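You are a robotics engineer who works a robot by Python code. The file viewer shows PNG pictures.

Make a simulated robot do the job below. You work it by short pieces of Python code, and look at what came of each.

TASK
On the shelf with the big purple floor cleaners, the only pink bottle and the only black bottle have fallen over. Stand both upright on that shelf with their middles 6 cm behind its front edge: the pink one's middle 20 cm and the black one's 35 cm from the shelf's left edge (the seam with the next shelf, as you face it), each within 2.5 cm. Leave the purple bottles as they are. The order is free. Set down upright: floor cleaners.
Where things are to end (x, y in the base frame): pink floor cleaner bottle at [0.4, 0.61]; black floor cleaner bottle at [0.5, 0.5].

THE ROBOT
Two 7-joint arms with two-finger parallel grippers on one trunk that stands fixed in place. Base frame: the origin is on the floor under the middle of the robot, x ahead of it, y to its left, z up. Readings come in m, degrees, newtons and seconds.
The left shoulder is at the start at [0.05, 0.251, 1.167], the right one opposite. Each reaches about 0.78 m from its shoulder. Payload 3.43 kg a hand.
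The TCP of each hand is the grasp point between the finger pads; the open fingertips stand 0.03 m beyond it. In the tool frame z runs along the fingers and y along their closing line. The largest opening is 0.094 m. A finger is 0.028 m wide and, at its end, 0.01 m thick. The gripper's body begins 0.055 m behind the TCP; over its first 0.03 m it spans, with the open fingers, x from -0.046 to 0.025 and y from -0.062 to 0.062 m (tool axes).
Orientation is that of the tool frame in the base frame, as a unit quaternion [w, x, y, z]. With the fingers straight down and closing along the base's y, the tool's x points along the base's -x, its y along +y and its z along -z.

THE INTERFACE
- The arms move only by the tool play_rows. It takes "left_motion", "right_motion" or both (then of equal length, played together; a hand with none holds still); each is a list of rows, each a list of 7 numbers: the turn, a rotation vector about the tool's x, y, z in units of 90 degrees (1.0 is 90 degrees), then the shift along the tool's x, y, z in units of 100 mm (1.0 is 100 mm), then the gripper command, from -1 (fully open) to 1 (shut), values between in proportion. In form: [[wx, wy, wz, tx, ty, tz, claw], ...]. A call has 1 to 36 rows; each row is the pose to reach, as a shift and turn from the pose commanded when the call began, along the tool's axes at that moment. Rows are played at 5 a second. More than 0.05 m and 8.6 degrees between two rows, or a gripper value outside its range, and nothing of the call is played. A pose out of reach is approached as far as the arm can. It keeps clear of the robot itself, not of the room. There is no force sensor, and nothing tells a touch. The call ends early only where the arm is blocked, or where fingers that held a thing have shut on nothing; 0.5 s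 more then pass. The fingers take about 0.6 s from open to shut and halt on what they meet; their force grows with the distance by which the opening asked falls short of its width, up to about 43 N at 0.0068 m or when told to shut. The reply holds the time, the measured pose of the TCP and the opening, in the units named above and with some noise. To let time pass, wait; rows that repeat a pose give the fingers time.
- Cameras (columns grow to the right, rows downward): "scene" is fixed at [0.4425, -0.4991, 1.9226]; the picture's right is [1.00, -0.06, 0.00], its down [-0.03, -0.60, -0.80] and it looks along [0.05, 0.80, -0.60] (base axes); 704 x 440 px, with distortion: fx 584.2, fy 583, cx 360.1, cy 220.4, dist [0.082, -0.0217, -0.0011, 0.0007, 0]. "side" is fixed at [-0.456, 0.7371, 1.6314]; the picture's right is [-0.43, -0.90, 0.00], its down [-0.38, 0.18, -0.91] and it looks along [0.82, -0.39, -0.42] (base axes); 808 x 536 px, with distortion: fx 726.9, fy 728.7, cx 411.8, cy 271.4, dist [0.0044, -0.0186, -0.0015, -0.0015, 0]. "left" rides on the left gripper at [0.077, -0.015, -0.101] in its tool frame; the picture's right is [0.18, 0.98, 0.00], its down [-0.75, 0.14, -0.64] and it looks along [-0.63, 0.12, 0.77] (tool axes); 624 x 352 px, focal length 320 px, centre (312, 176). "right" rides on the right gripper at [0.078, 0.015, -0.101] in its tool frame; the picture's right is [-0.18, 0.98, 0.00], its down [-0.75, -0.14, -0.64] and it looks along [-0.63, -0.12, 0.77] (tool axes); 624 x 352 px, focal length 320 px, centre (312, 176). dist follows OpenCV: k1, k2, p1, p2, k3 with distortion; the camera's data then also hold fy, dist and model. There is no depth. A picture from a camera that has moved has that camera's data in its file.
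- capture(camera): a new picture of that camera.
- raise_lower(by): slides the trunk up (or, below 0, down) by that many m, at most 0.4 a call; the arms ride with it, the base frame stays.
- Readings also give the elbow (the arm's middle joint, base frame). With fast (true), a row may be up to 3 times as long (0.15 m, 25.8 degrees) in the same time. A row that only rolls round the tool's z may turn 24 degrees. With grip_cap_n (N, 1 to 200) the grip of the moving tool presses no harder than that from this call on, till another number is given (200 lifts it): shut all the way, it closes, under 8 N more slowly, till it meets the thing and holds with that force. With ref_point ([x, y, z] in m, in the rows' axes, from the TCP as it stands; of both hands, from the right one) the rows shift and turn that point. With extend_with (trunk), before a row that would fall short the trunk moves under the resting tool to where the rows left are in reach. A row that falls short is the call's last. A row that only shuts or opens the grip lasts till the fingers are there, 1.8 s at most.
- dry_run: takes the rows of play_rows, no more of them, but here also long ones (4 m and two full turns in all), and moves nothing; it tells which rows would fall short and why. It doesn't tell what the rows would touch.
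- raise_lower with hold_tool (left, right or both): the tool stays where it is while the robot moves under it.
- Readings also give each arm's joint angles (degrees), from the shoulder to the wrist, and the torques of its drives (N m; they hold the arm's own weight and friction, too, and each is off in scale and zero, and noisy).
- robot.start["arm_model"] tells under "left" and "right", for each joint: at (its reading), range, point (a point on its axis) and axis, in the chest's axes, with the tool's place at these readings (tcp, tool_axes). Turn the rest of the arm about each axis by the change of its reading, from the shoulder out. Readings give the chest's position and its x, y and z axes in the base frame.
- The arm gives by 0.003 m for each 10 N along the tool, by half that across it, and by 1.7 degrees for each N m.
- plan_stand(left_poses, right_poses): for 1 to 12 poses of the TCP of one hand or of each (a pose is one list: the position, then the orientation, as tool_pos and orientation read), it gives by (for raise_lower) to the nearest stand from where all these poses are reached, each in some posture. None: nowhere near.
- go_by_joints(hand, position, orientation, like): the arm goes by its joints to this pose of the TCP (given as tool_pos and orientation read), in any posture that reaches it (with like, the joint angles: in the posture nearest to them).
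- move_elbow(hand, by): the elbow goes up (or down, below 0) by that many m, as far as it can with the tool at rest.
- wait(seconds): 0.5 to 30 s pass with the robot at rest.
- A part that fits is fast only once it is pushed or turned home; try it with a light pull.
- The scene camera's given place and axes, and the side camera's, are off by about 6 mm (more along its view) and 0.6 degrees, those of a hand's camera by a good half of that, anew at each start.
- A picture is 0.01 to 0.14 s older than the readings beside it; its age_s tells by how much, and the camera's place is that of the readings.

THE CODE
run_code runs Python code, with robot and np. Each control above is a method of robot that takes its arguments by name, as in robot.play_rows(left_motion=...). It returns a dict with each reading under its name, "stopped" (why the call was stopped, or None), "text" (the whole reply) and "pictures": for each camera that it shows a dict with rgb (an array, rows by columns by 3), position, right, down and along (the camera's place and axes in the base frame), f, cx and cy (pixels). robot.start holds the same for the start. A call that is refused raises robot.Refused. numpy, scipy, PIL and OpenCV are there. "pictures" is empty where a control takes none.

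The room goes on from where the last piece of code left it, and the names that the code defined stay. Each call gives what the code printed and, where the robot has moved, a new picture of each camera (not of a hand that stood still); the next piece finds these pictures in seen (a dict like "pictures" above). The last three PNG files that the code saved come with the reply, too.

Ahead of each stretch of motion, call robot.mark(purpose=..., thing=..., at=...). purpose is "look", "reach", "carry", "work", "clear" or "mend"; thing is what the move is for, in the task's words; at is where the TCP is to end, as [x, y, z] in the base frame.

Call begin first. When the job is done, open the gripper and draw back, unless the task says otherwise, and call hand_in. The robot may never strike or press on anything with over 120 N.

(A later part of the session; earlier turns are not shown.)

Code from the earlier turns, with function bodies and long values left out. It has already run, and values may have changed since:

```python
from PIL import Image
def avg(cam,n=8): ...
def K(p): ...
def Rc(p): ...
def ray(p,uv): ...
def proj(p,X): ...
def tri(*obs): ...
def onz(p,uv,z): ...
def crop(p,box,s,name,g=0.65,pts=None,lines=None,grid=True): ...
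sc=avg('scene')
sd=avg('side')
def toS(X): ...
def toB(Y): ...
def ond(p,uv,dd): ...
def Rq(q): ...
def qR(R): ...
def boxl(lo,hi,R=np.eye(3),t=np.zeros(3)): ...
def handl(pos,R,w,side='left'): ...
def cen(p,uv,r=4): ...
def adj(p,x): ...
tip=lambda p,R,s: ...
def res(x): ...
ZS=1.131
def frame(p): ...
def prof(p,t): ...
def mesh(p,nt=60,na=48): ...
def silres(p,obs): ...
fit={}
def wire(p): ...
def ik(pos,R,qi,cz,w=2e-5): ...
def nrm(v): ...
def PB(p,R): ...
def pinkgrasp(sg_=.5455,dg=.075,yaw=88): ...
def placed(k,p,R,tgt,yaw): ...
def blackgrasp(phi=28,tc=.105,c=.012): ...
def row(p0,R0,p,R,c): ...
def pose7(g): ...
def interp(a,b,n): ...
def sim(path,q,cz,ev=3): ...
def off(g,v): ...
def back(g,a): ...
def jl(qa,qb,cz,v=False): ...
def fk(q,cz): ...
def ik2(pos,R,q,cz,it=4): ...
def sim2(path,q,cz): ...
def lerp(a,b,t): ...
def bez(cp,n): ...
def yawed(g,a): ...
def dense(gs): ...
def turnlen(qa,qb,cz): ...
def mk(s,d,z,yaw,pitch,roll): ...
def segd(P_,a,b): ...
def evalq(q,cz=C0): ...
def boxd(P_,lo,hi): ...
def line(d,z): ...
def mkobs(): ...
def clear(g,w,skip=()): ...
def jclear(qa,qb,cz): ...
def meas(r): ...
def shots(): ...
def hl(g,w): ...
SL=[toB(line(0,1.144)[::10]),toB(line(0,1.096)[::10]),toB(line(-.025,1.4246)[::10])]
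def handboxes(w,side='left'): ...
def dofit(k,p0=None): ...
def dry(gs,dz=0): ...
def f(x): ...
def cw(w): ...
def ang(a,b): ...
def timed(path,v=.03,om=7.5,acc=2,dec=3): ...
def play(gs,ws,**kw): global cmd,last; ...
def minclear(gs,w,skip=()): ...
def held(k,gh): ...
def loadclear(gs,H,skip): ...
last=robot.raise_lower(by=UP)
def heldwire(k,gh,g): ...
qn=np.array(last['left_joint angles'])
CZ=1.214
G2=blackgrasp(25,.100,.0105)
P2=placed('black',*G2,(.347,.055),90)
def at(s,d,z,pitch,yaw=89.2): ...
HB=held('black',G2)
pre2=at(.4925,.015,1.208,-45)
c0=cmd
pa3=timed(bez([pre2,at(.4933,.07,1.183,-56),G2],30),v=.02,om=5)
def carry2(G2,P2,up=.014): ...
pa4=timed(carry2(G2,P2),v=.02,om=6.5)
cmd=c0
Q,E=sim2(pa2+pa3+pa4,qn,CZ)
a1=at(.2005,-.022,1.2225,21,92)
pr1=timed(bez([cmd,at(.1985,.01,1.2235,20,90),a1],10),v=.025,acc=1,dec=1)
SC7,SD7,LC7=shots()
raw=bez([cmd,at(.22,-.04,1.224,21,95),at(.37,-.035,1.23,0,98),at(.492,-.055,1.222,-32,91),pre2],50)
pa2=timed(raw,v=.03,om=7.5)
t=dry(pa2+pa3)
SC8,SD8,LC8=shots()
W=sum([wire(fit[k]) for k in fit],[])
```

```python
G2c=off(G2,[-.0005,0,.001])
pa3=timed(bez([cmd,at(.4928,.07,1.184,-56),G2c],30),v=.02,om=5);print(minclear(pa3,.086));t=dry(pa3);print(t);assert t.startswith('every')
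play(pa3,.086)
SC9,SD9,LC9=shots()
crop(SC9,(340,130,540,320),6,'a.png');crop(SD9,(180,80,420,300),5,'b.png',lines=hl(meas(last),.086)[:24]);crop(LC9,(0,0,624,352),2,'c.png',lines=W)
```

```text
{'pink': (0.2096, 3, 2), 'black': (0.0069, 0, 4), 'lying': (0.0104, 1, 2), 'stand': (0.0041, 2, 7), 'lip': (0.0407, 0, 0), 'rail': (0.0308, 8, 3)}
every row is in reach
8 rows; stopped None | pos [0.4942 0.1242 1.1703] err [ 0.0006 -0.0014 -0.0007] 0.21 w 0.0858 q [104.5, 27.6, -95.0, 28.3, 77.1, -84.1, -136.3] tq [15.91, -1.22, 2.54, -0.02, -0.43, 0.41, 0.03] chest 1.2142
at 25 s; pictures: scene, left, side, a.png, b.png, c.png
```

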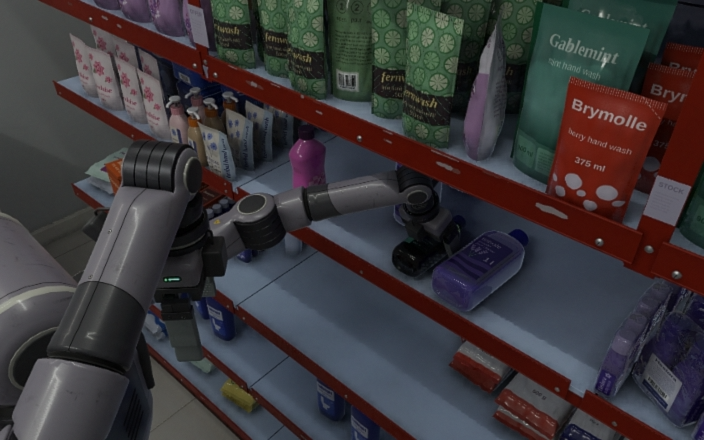

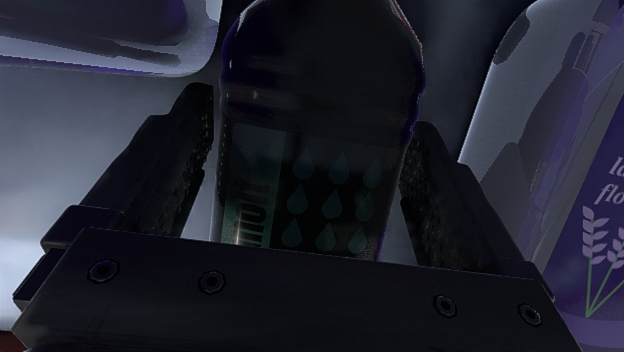

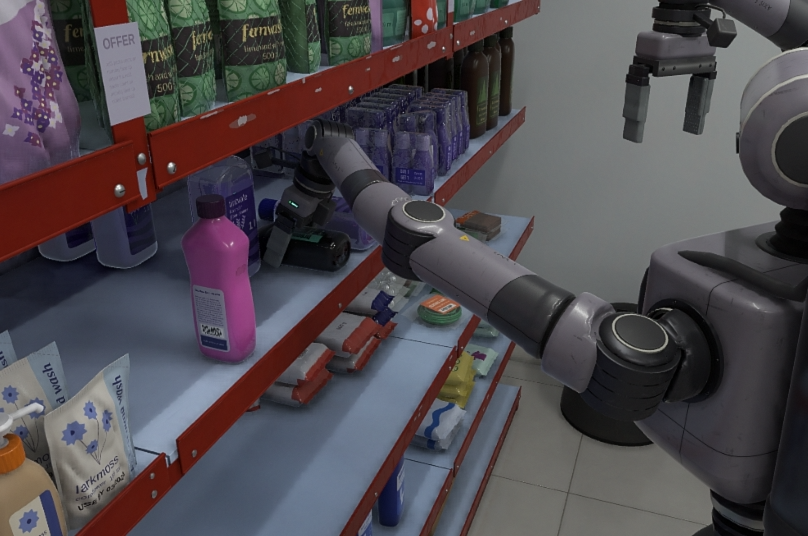

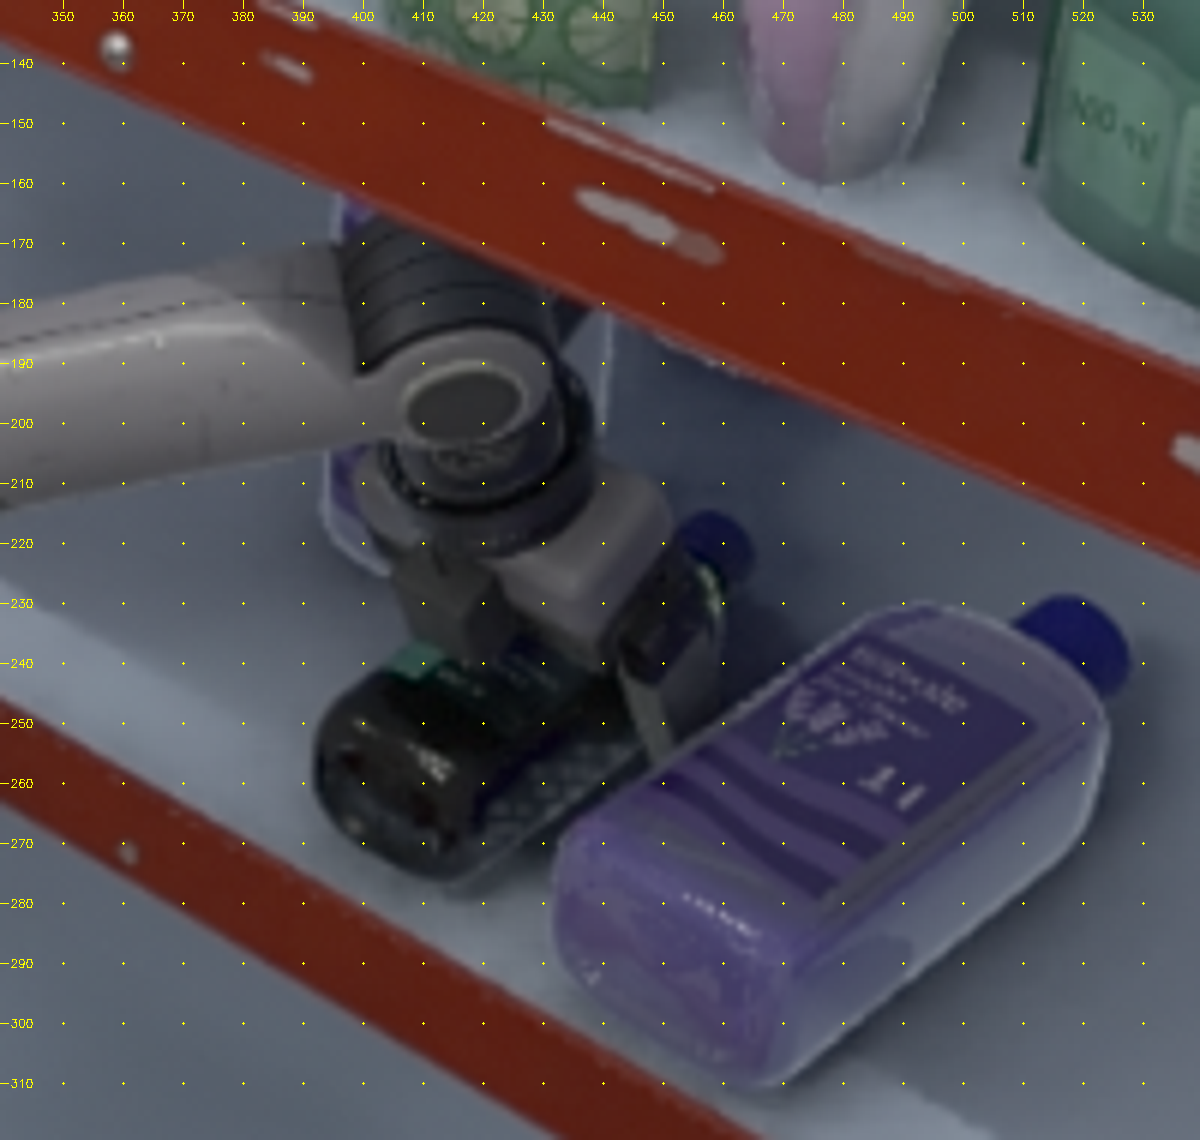

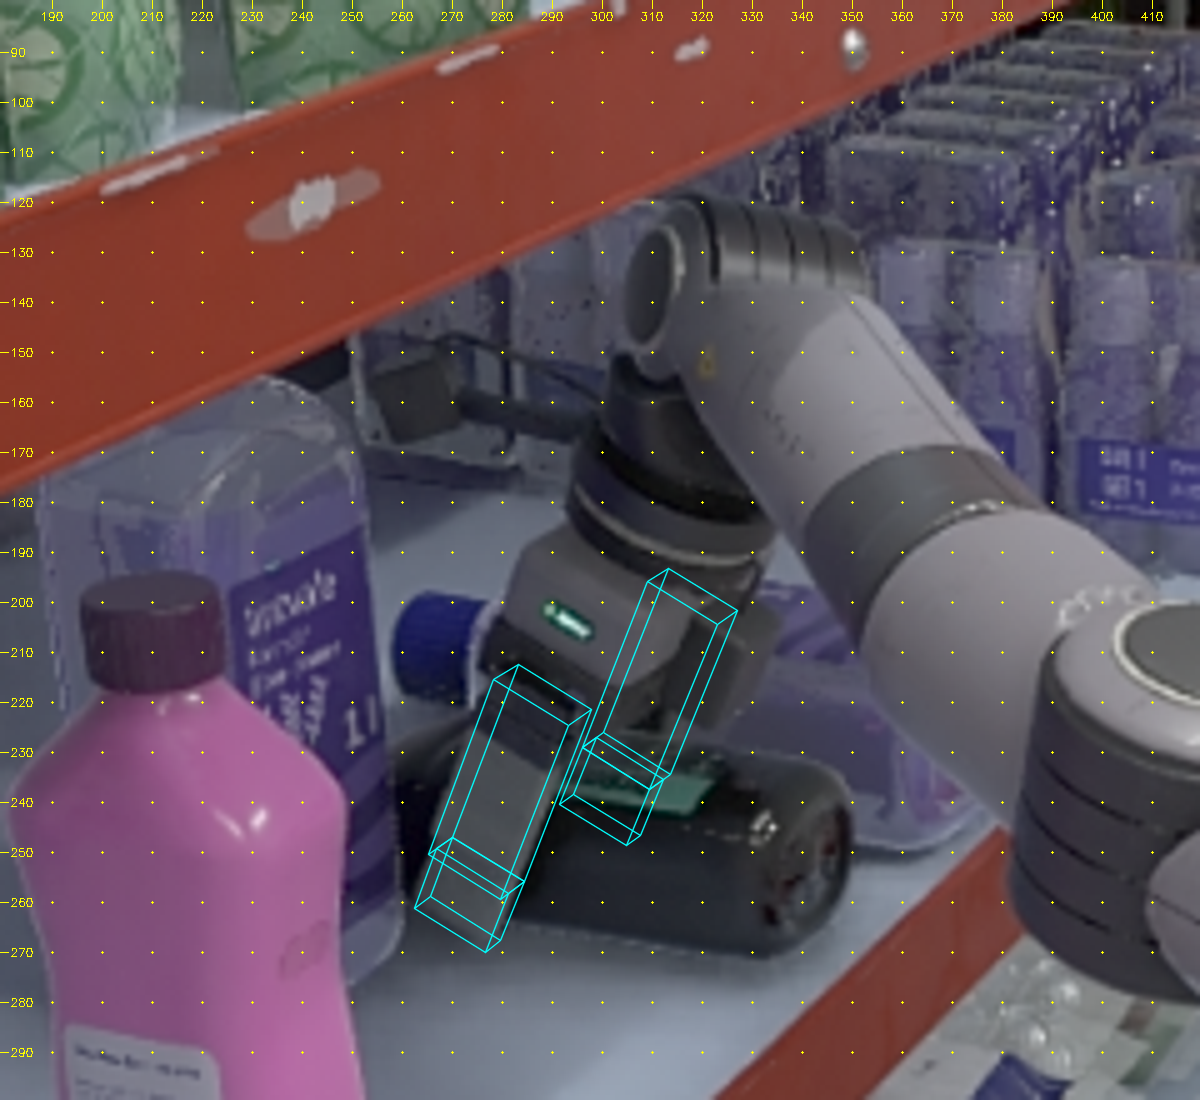

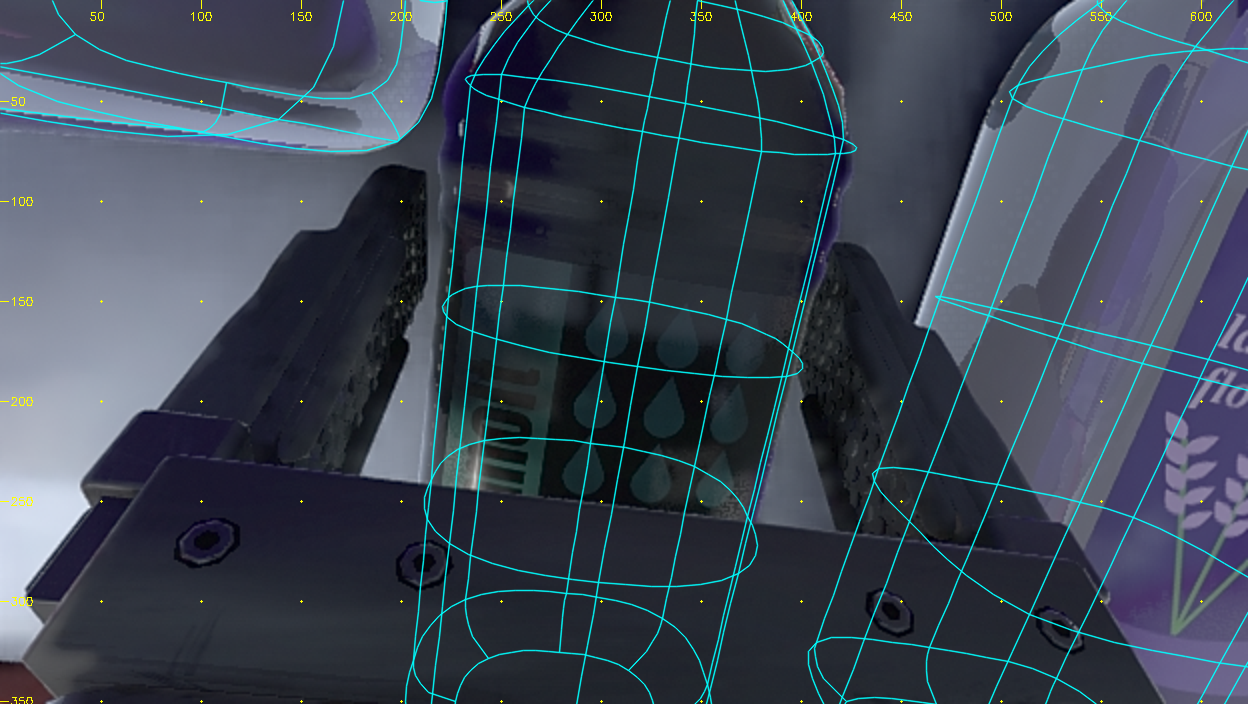

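```python
play([cmd],0,grip_cap_n=42)
SCa,SDa,LCa=shots()
GH2=(meas(last)[0],cmd[1]);HB=held('black',GH2);P2=placed('black',*GH2,(.347,.054),90)
def carry2(G2,P2,up=.014):
    o,Rb=frame(fit['black']);rel=GH2[1].T@(o-GH2[0]);b=lambda g:(g[0]+g[1]@rel,g[1]);B0=b(G2);B1=b(off(P2,[0,0,up]))
    cp=[B0,off(lerp(B0,B1,.03),[.008,-.012,.028]),(B0[0]+[.012,-.015,.018],lerp(B0,B1,.35)[1]),(B0[0]+[.005,-.015,.02],lerp(B0,B1,.7)[1]),(B1[0]+[.10,-.025,.03],lerp(B0,B1,.97)[1]),off(B1,[0,0,.025]),B1]
    return [(g[0]-g[1]@rel,g[1]) for g in bez(cp,70)]
pa4=timed(carry2(cmd,P2),v=.02,om=6.);print(len(pa4),minclear(pa4,.076,('black',)),loadclear(pa4,HB,('black',)),loadclear(pa4[3:],HB,('black',)));print(dry(pa4+[P2]))
print([float(round((HB@g[1].T+g[0])[:,2].min()-ZS,3)) for g in pa4]);print(clear(P2,.094,('black',)))
crop(SCa,(340,130,540,320),5,'a.png',lines=wire(fit['black']));crop(LCa,(0,0,624,352),2,'c.png',g=.45)
```

```text
1 rows; stopped None | pos [0.4937 0.1243 1.1706] err [ 0.0001 -0.0013 -0.0004] 0.16 w 0.0746 q [104.5, 27.8, -95.0, 28.7, 77.0, -84.1, -136.1] tq [15.62, -1.64, 2.95, -0.23, -0.36, 0.38, 0.02] chest 1.2142
20 {'pink': (0.0694, 3, 19), 'lying': (0.0169, 1, 1), 'stand': (0.0088, 2, 0), 'lip': (0.0218, 5, 19), 'rail': (0.0168, 8, 2)} {'pink': (0.0863, 19), 'lying': (0.0282, 3), 'stand': (0.0111, 0), 'lip': (0.0217, 19), 'rail': (0.0605, 13), 'z': 0.005} {'pink': (0.0863, 16), 'lying': (0.0282, 0), 'stand': (0.0171, 0), 'lip': (0.0217, 16), 'rail': (0.0605, 10), 'z': 0.014}
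every row is in reach
[0.005, 0.013, 0.018, 0.021, 0.024, 0.026, 0.028, 0.03, 0.032, 0.033, 0.035, 0.036, 0.037, 0.037, 0.036, 0.034, 0.031, 0.025, 0.019, 0.014]
{'pink': (0.0601, 3), 'lying': (0.1534, 1), 'stand': (0.075, 0), 'lip': (0.0091, 5), 'rail': (0.1552, 7)}
at 26 s; pictures: scene, left, side, a.png, c.png
```

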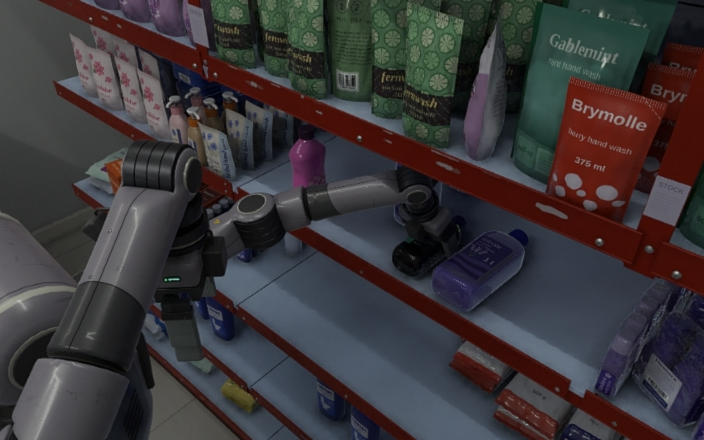

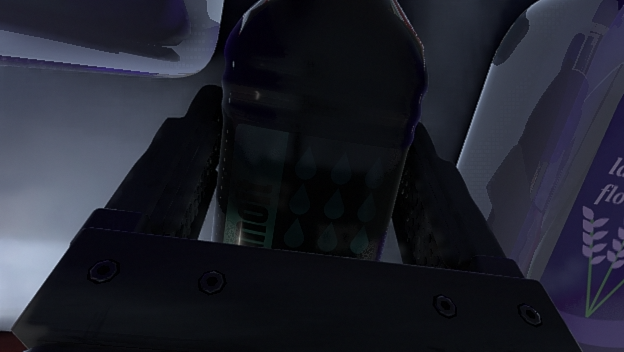

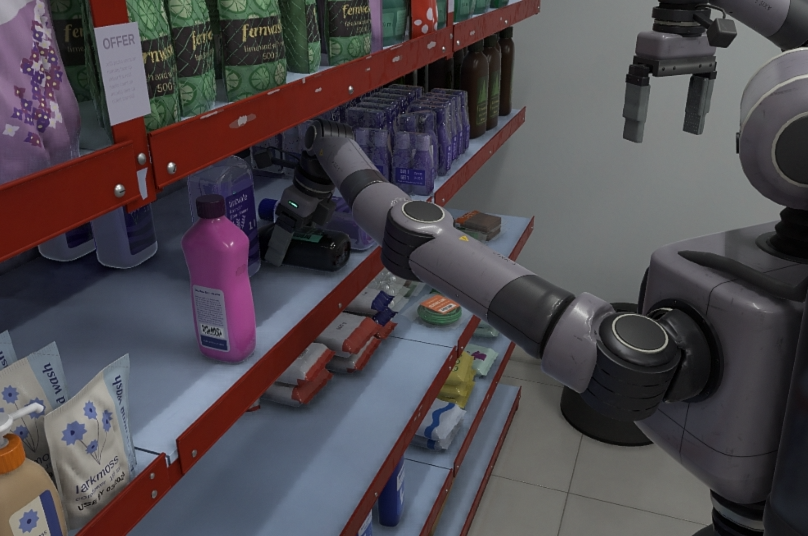

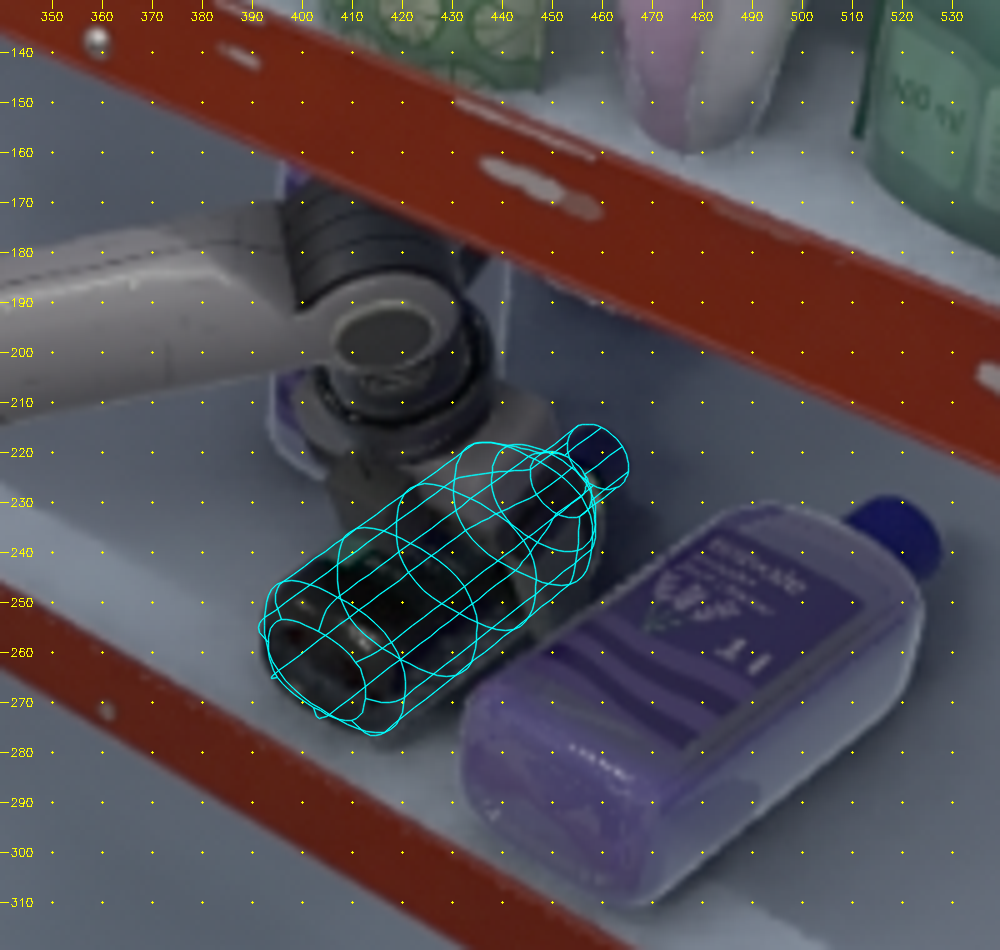

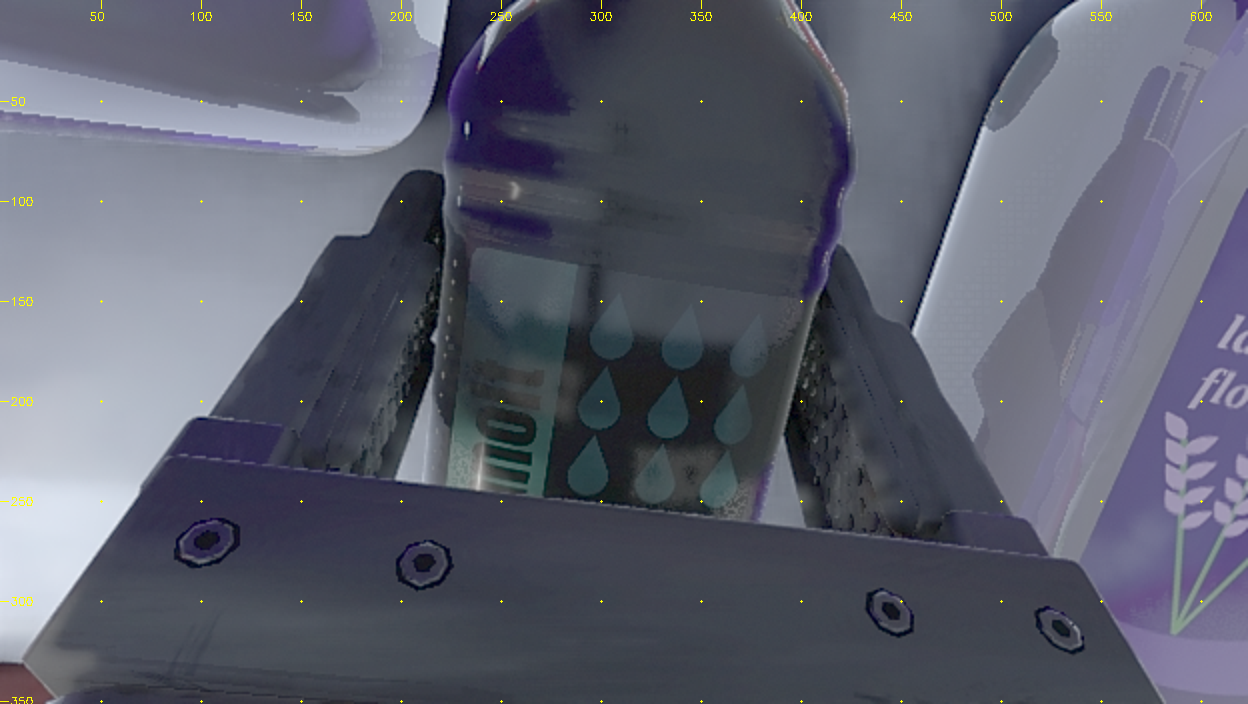

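```python
robot.mark(purpose='carry',thing='black floor cleaner bottle',at=[float(v) for v in toB(P2[0])])
play(pa4[:5],0)
SCb,SDb,LCb=shots();hw=heldwire('black',GH2,meas(last))
crop(SCb,(340,130,540,320),5,'a.png',lines=hw);crop(SDb,(180,80,420,300),5,'b.png',lines=hw);crop(LCb,(0,0,624,352),2,'c.png',g=.45)
```

```text
5 rows; stopped None | pos [0.4966 0.1013 1.2253] err [ 0.0002 -0.0021 -0.0004] 0.22 w 0.0746 q [112.4, 40.4, -102.3, 65.9, 59.8, -80.9, -111.0] tq [17.38, -3.59, 6.9, -1.6, -1.31, 0.55, -0.02] chest 1.2144
at 27 s; pictures: scene, left, side, a.png, b.png, c.png
```

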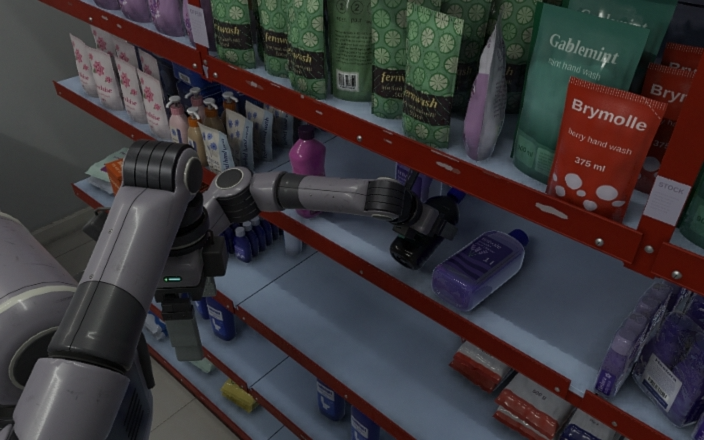

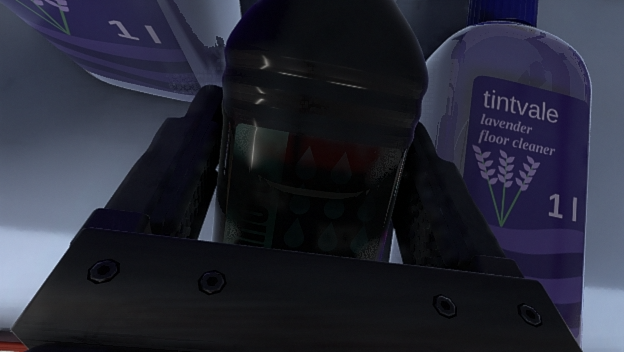

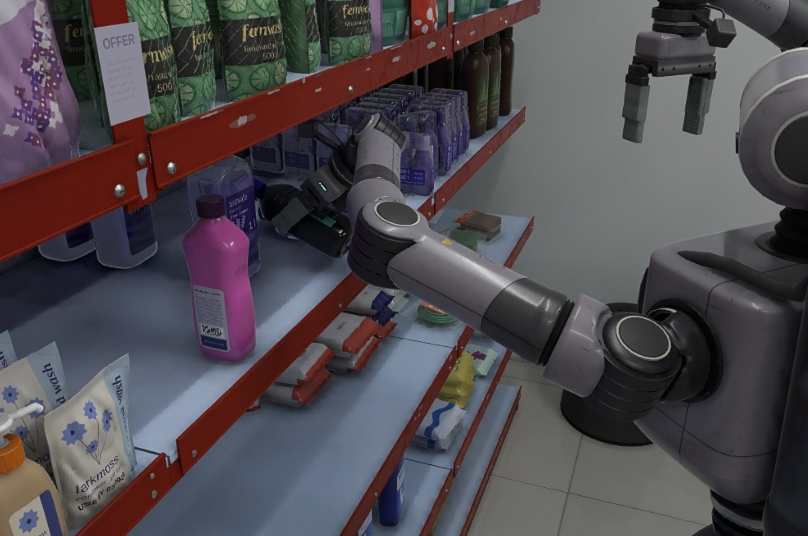

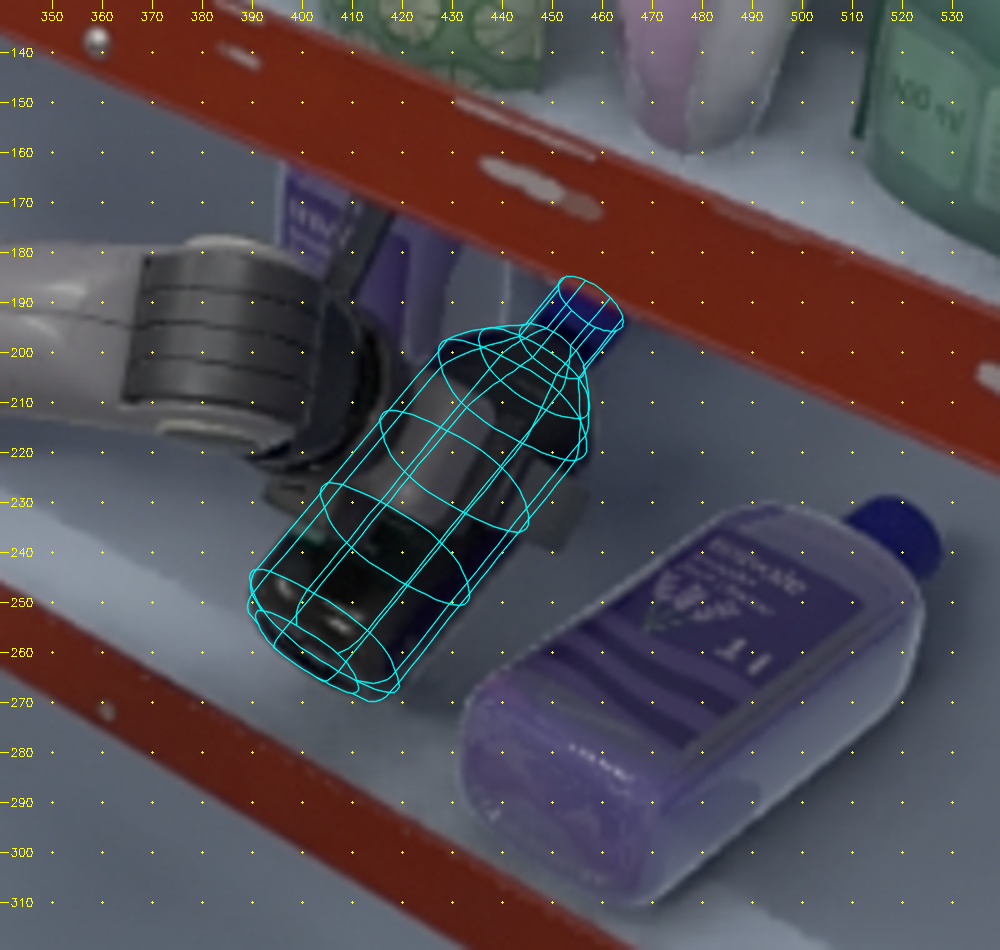

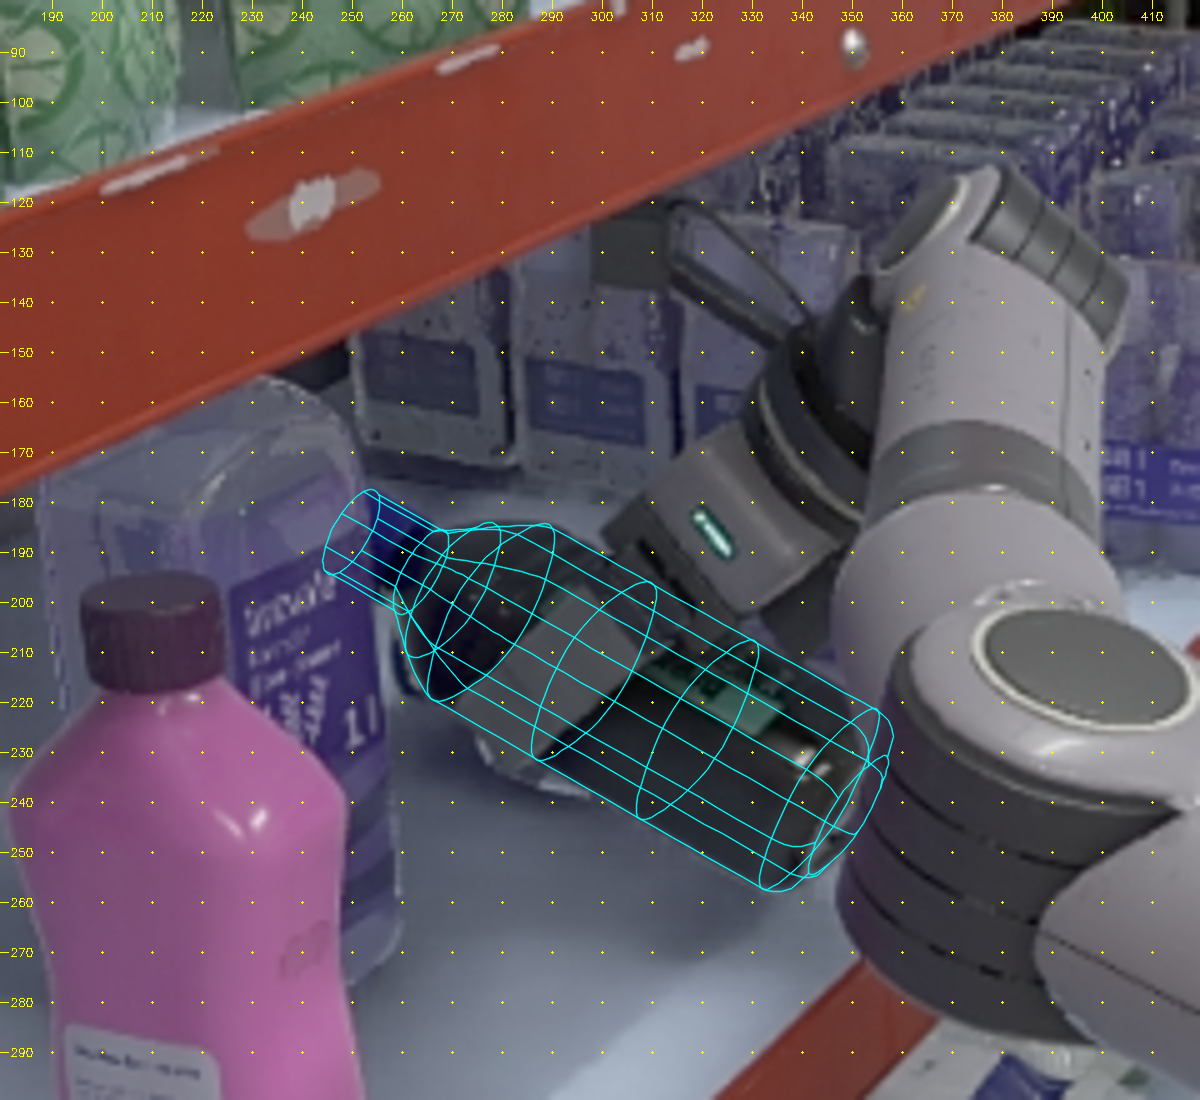

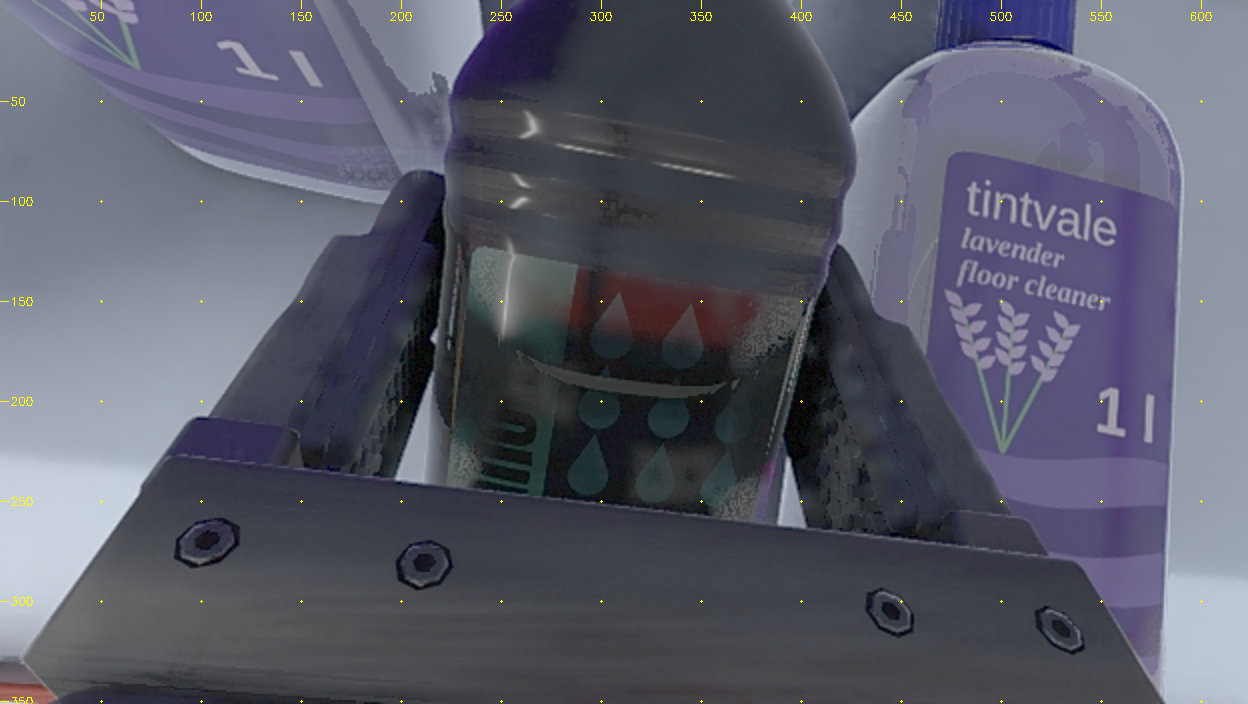

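```python
pa5=timed(pa4[5:],v=.02,om=6.,acc=1);t=dry(pa5+[P2]);print(t);assert t.startswith('every')
play(pa5,0)
SCc,SDc,LCc=shots();hw=heldwire('black',GH2,meas(last))
crop(SCc,(280,130,420,280),7,'a.png',lines=hw);crop(SDc,(220,150,420,340),6,'b.png',lines=hw);crop(SCc,(280,180,400,280),9,'c.png',lines=hl(meas(last),.075)[30:36])
```

```text
every row is in reach
16 rows; stopped None | pos [0.3455 0.0434 1.2391] err [-0.0012 -0.0005 -0.0002] 0.1 w 0.0746 q [108.1, 74.6, -121.9, 115.7, -27.4, -91.9, -74.3] tq [10.7, -3.48, 8.73, -0.26, -1.76, -0.52, -0.03] chest 1.2148
at 31 s; pictures: scene, left, side, a.png, b.png, c.png
```

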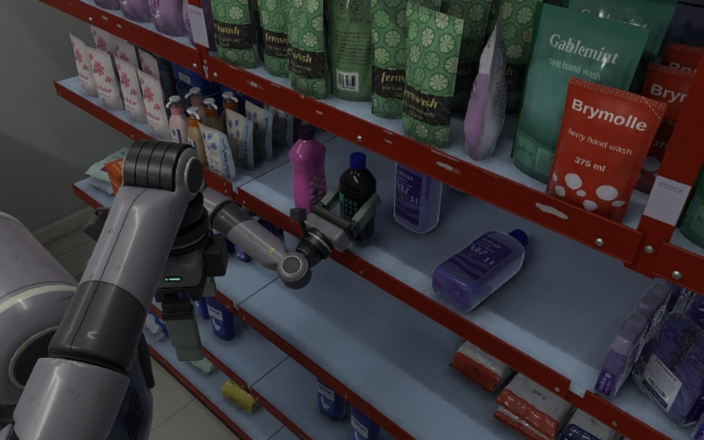

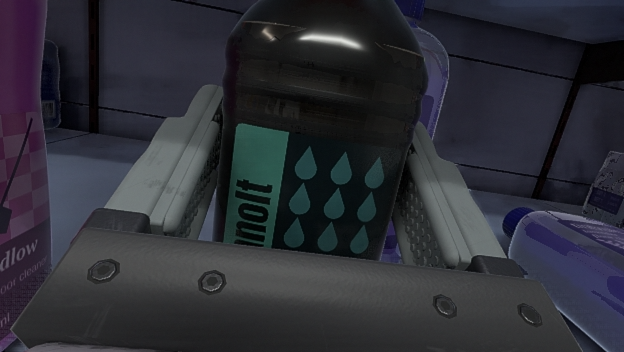

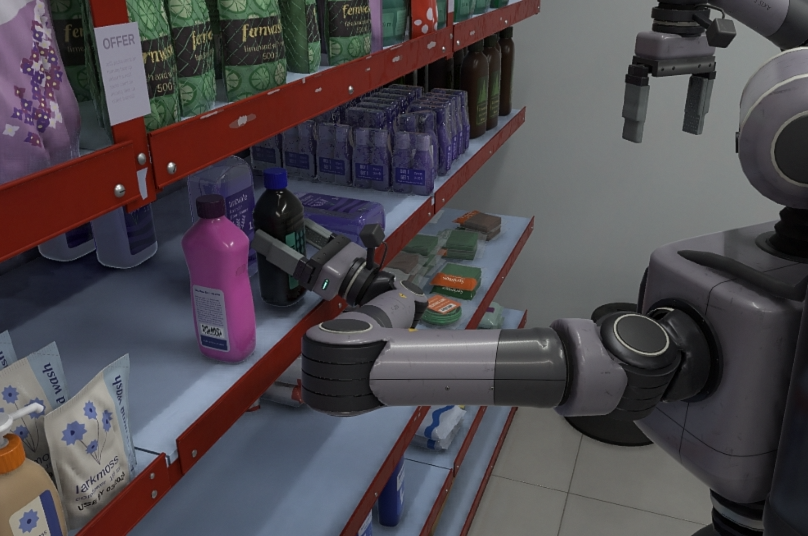

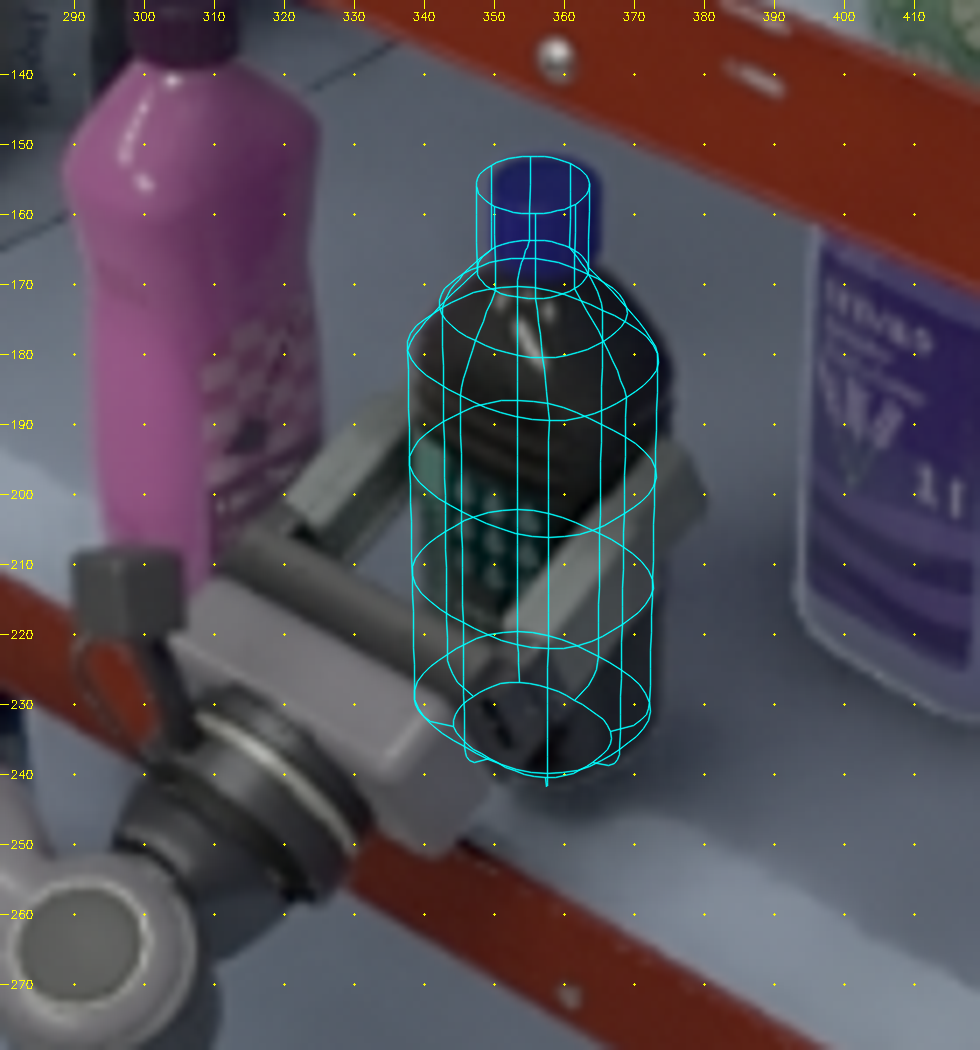

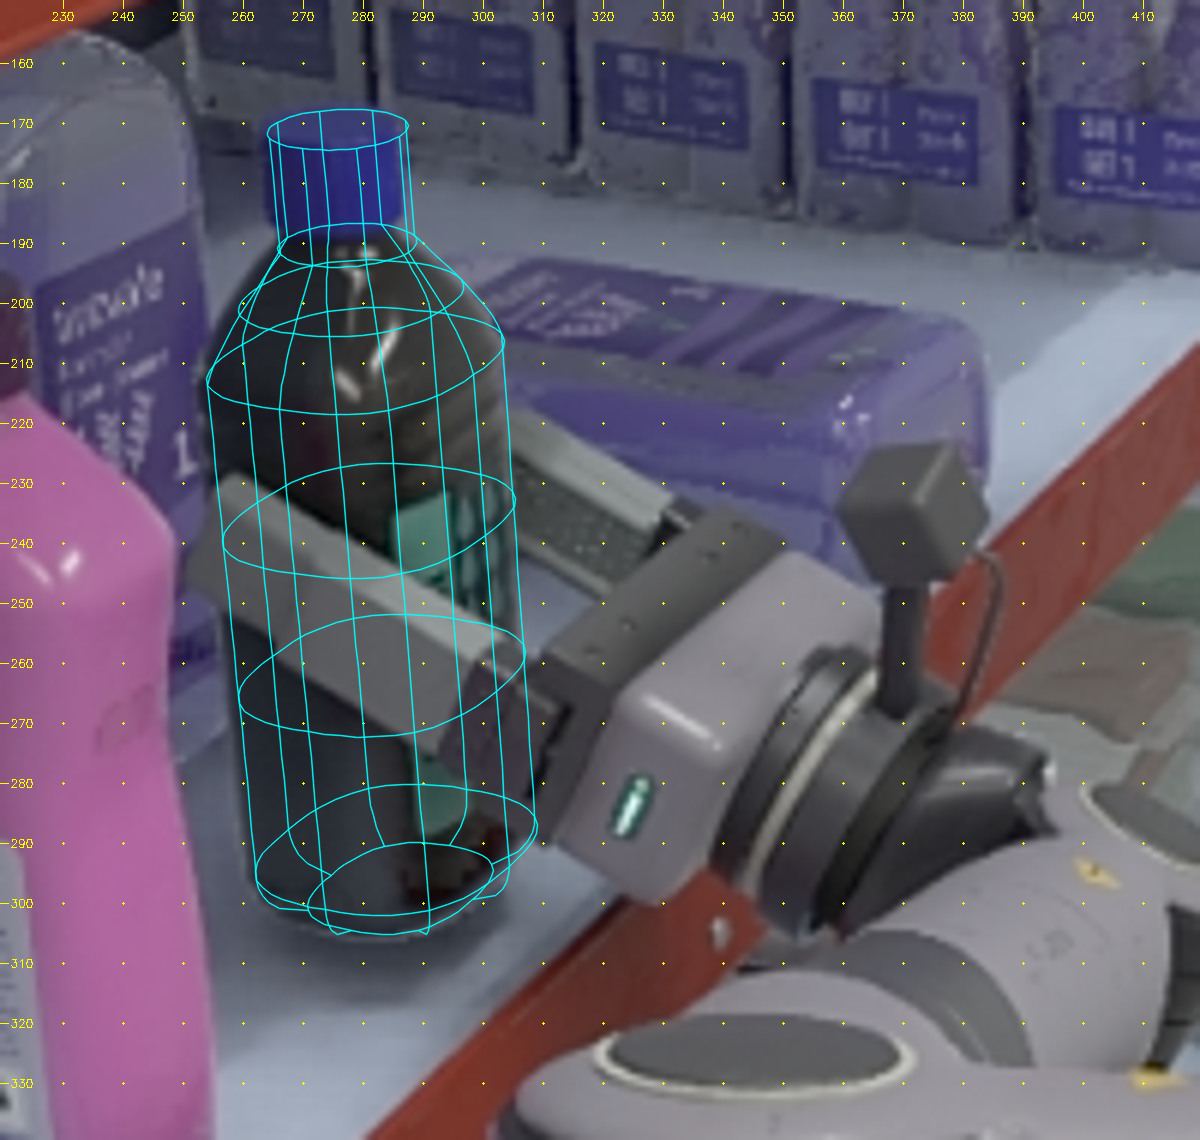

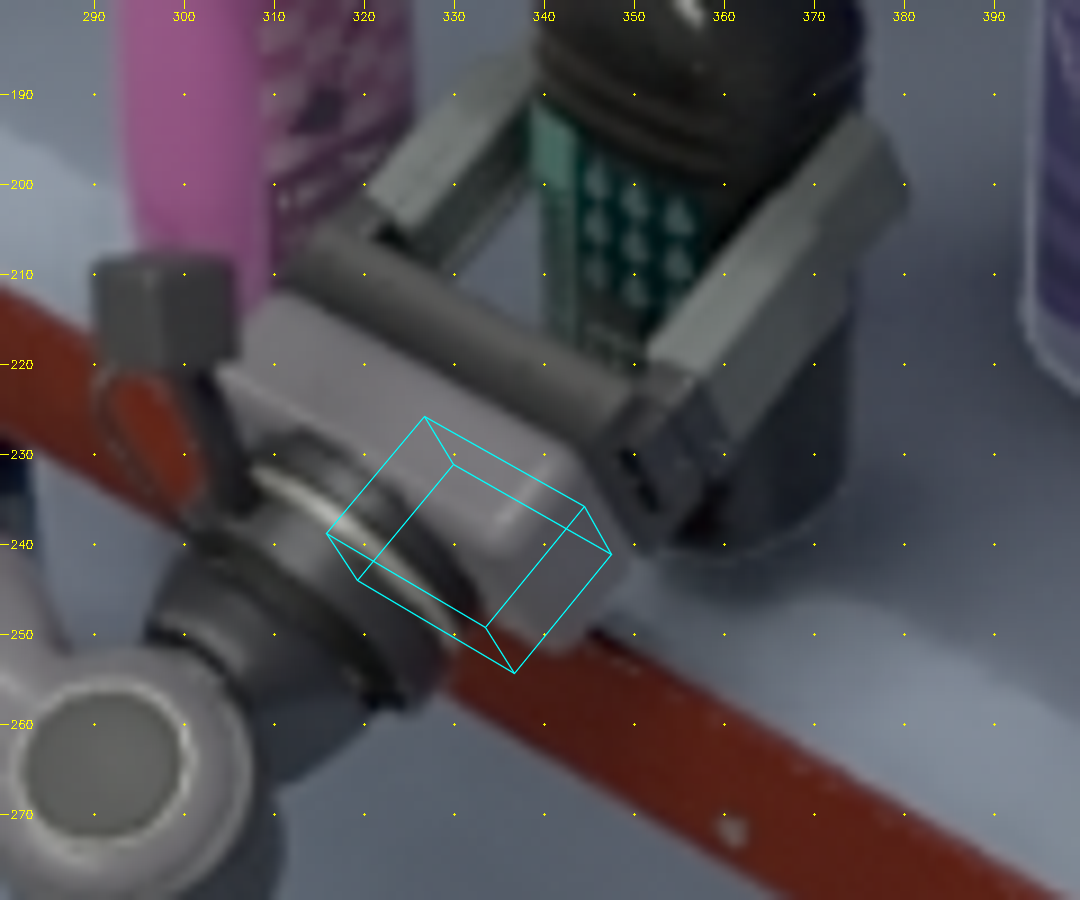

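```python
play(timed([off(P2,[0,.001,0])],v=.008,acc=1,dec=2),0)
SCd,SDd,LCd=shots()
crop(SDd,(220,150,420,340),5,'b.png')
```

```text
3 rows; stopped None | pos [0.3466 0.0444 1.226 ] err [-0.0001 -0.0005  0.0007] 0.25 w 0.0746 q [106.0, 73.8, -122.4, 114.6, -28.7, -92.9, -72.1] tq [9.33, -2.88, 7.01, -0.06, -0.85, -0.23, -0.03] chest 1.215
at 32 s; pictures: scene, left, side, b.png
```

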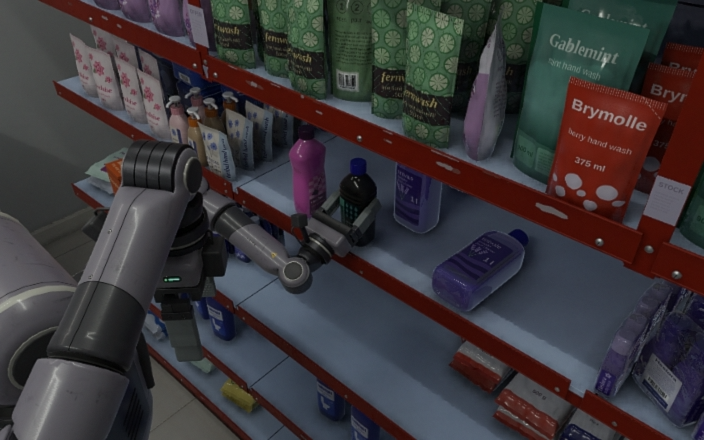

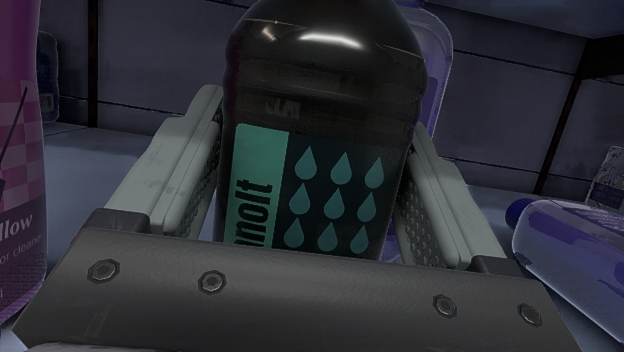

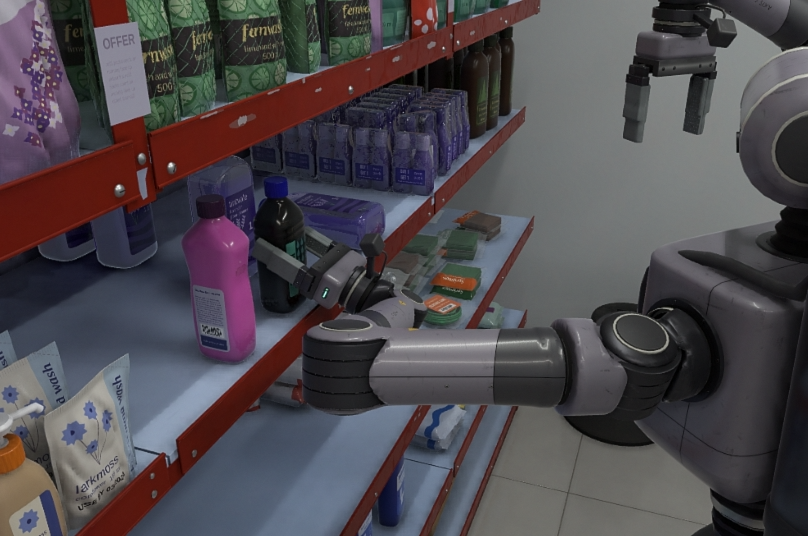

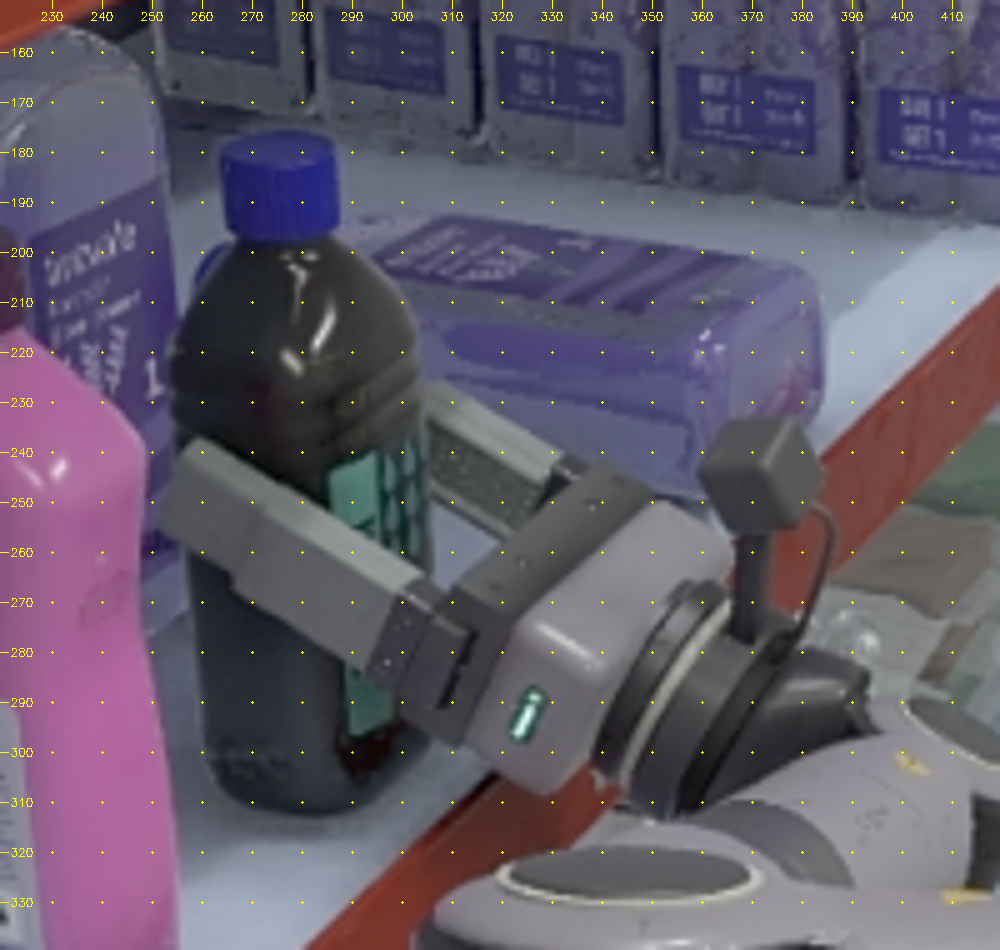

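```python
bk=fit['black'].copy();bk[:6]=[.3485,.057,ZS,np.pi/2,np.pi/2,0];fit['black']=bk;OB=mkobs()
end=at(.35,-.085,1.215,25,88)
pe=timed(bez([cmd,at(.3467,-.03,1.226,25,90),end],20),v=.028,acc=2,dec=2);print(minclear(pe,.094));t=dry(pe);print(t);assert t.startswith('every')
robot.mark(purpose='clear',thing='black floor cleaner bottle',at=[float(v) for v in toB(end[0])])
play([cmd]+pe,.094)
SCe,SDe,LCe=shots();W=sum([wire(fit[k]) for k in fit],[])
crop(SCe,(260,110,540,320),5,'a.png',lines=W);crop(SDe,(160,140,410,380),5,'b.png',lines=W)
d1=np.abs(SCe['rgb']-sc['rgb']).max(2);d2=np.abs(SDe['rgb']-sd['rgb']).max(2)
Image.fromarray(np.clip(np.hstack([np.pad(d1,((0,96),(0,0))),d2])*6,0,255).astype(np.uint8)).save('c.png')
```

```text
{'pink': (0.0603, 3, 0), 'black': (0.0096, 0, 0), 'lying': (0.1539, 1, 0), 'stand': (0.0837, 0, 0), 'lip': (0.0129, 5, 0), 'rail': (0.1586, 7, 0)}
every row is in reach
8 rows; stopped None | pos [ 0.3501 -0.0855  1.2151] err [ 0.0001 -0.0005  0.0001] 0.3 w 0.0932 q [95.7, 72.7, -117.0, 139.1, -36.3, -114.9, -84.0] tq [7.29, -0.63, 4.85, 1.3, -0.93, -0.02, 0.06] chest 1.2147
at 34 s; pictures: scene, left, side, a.png, b.png, c.png
```

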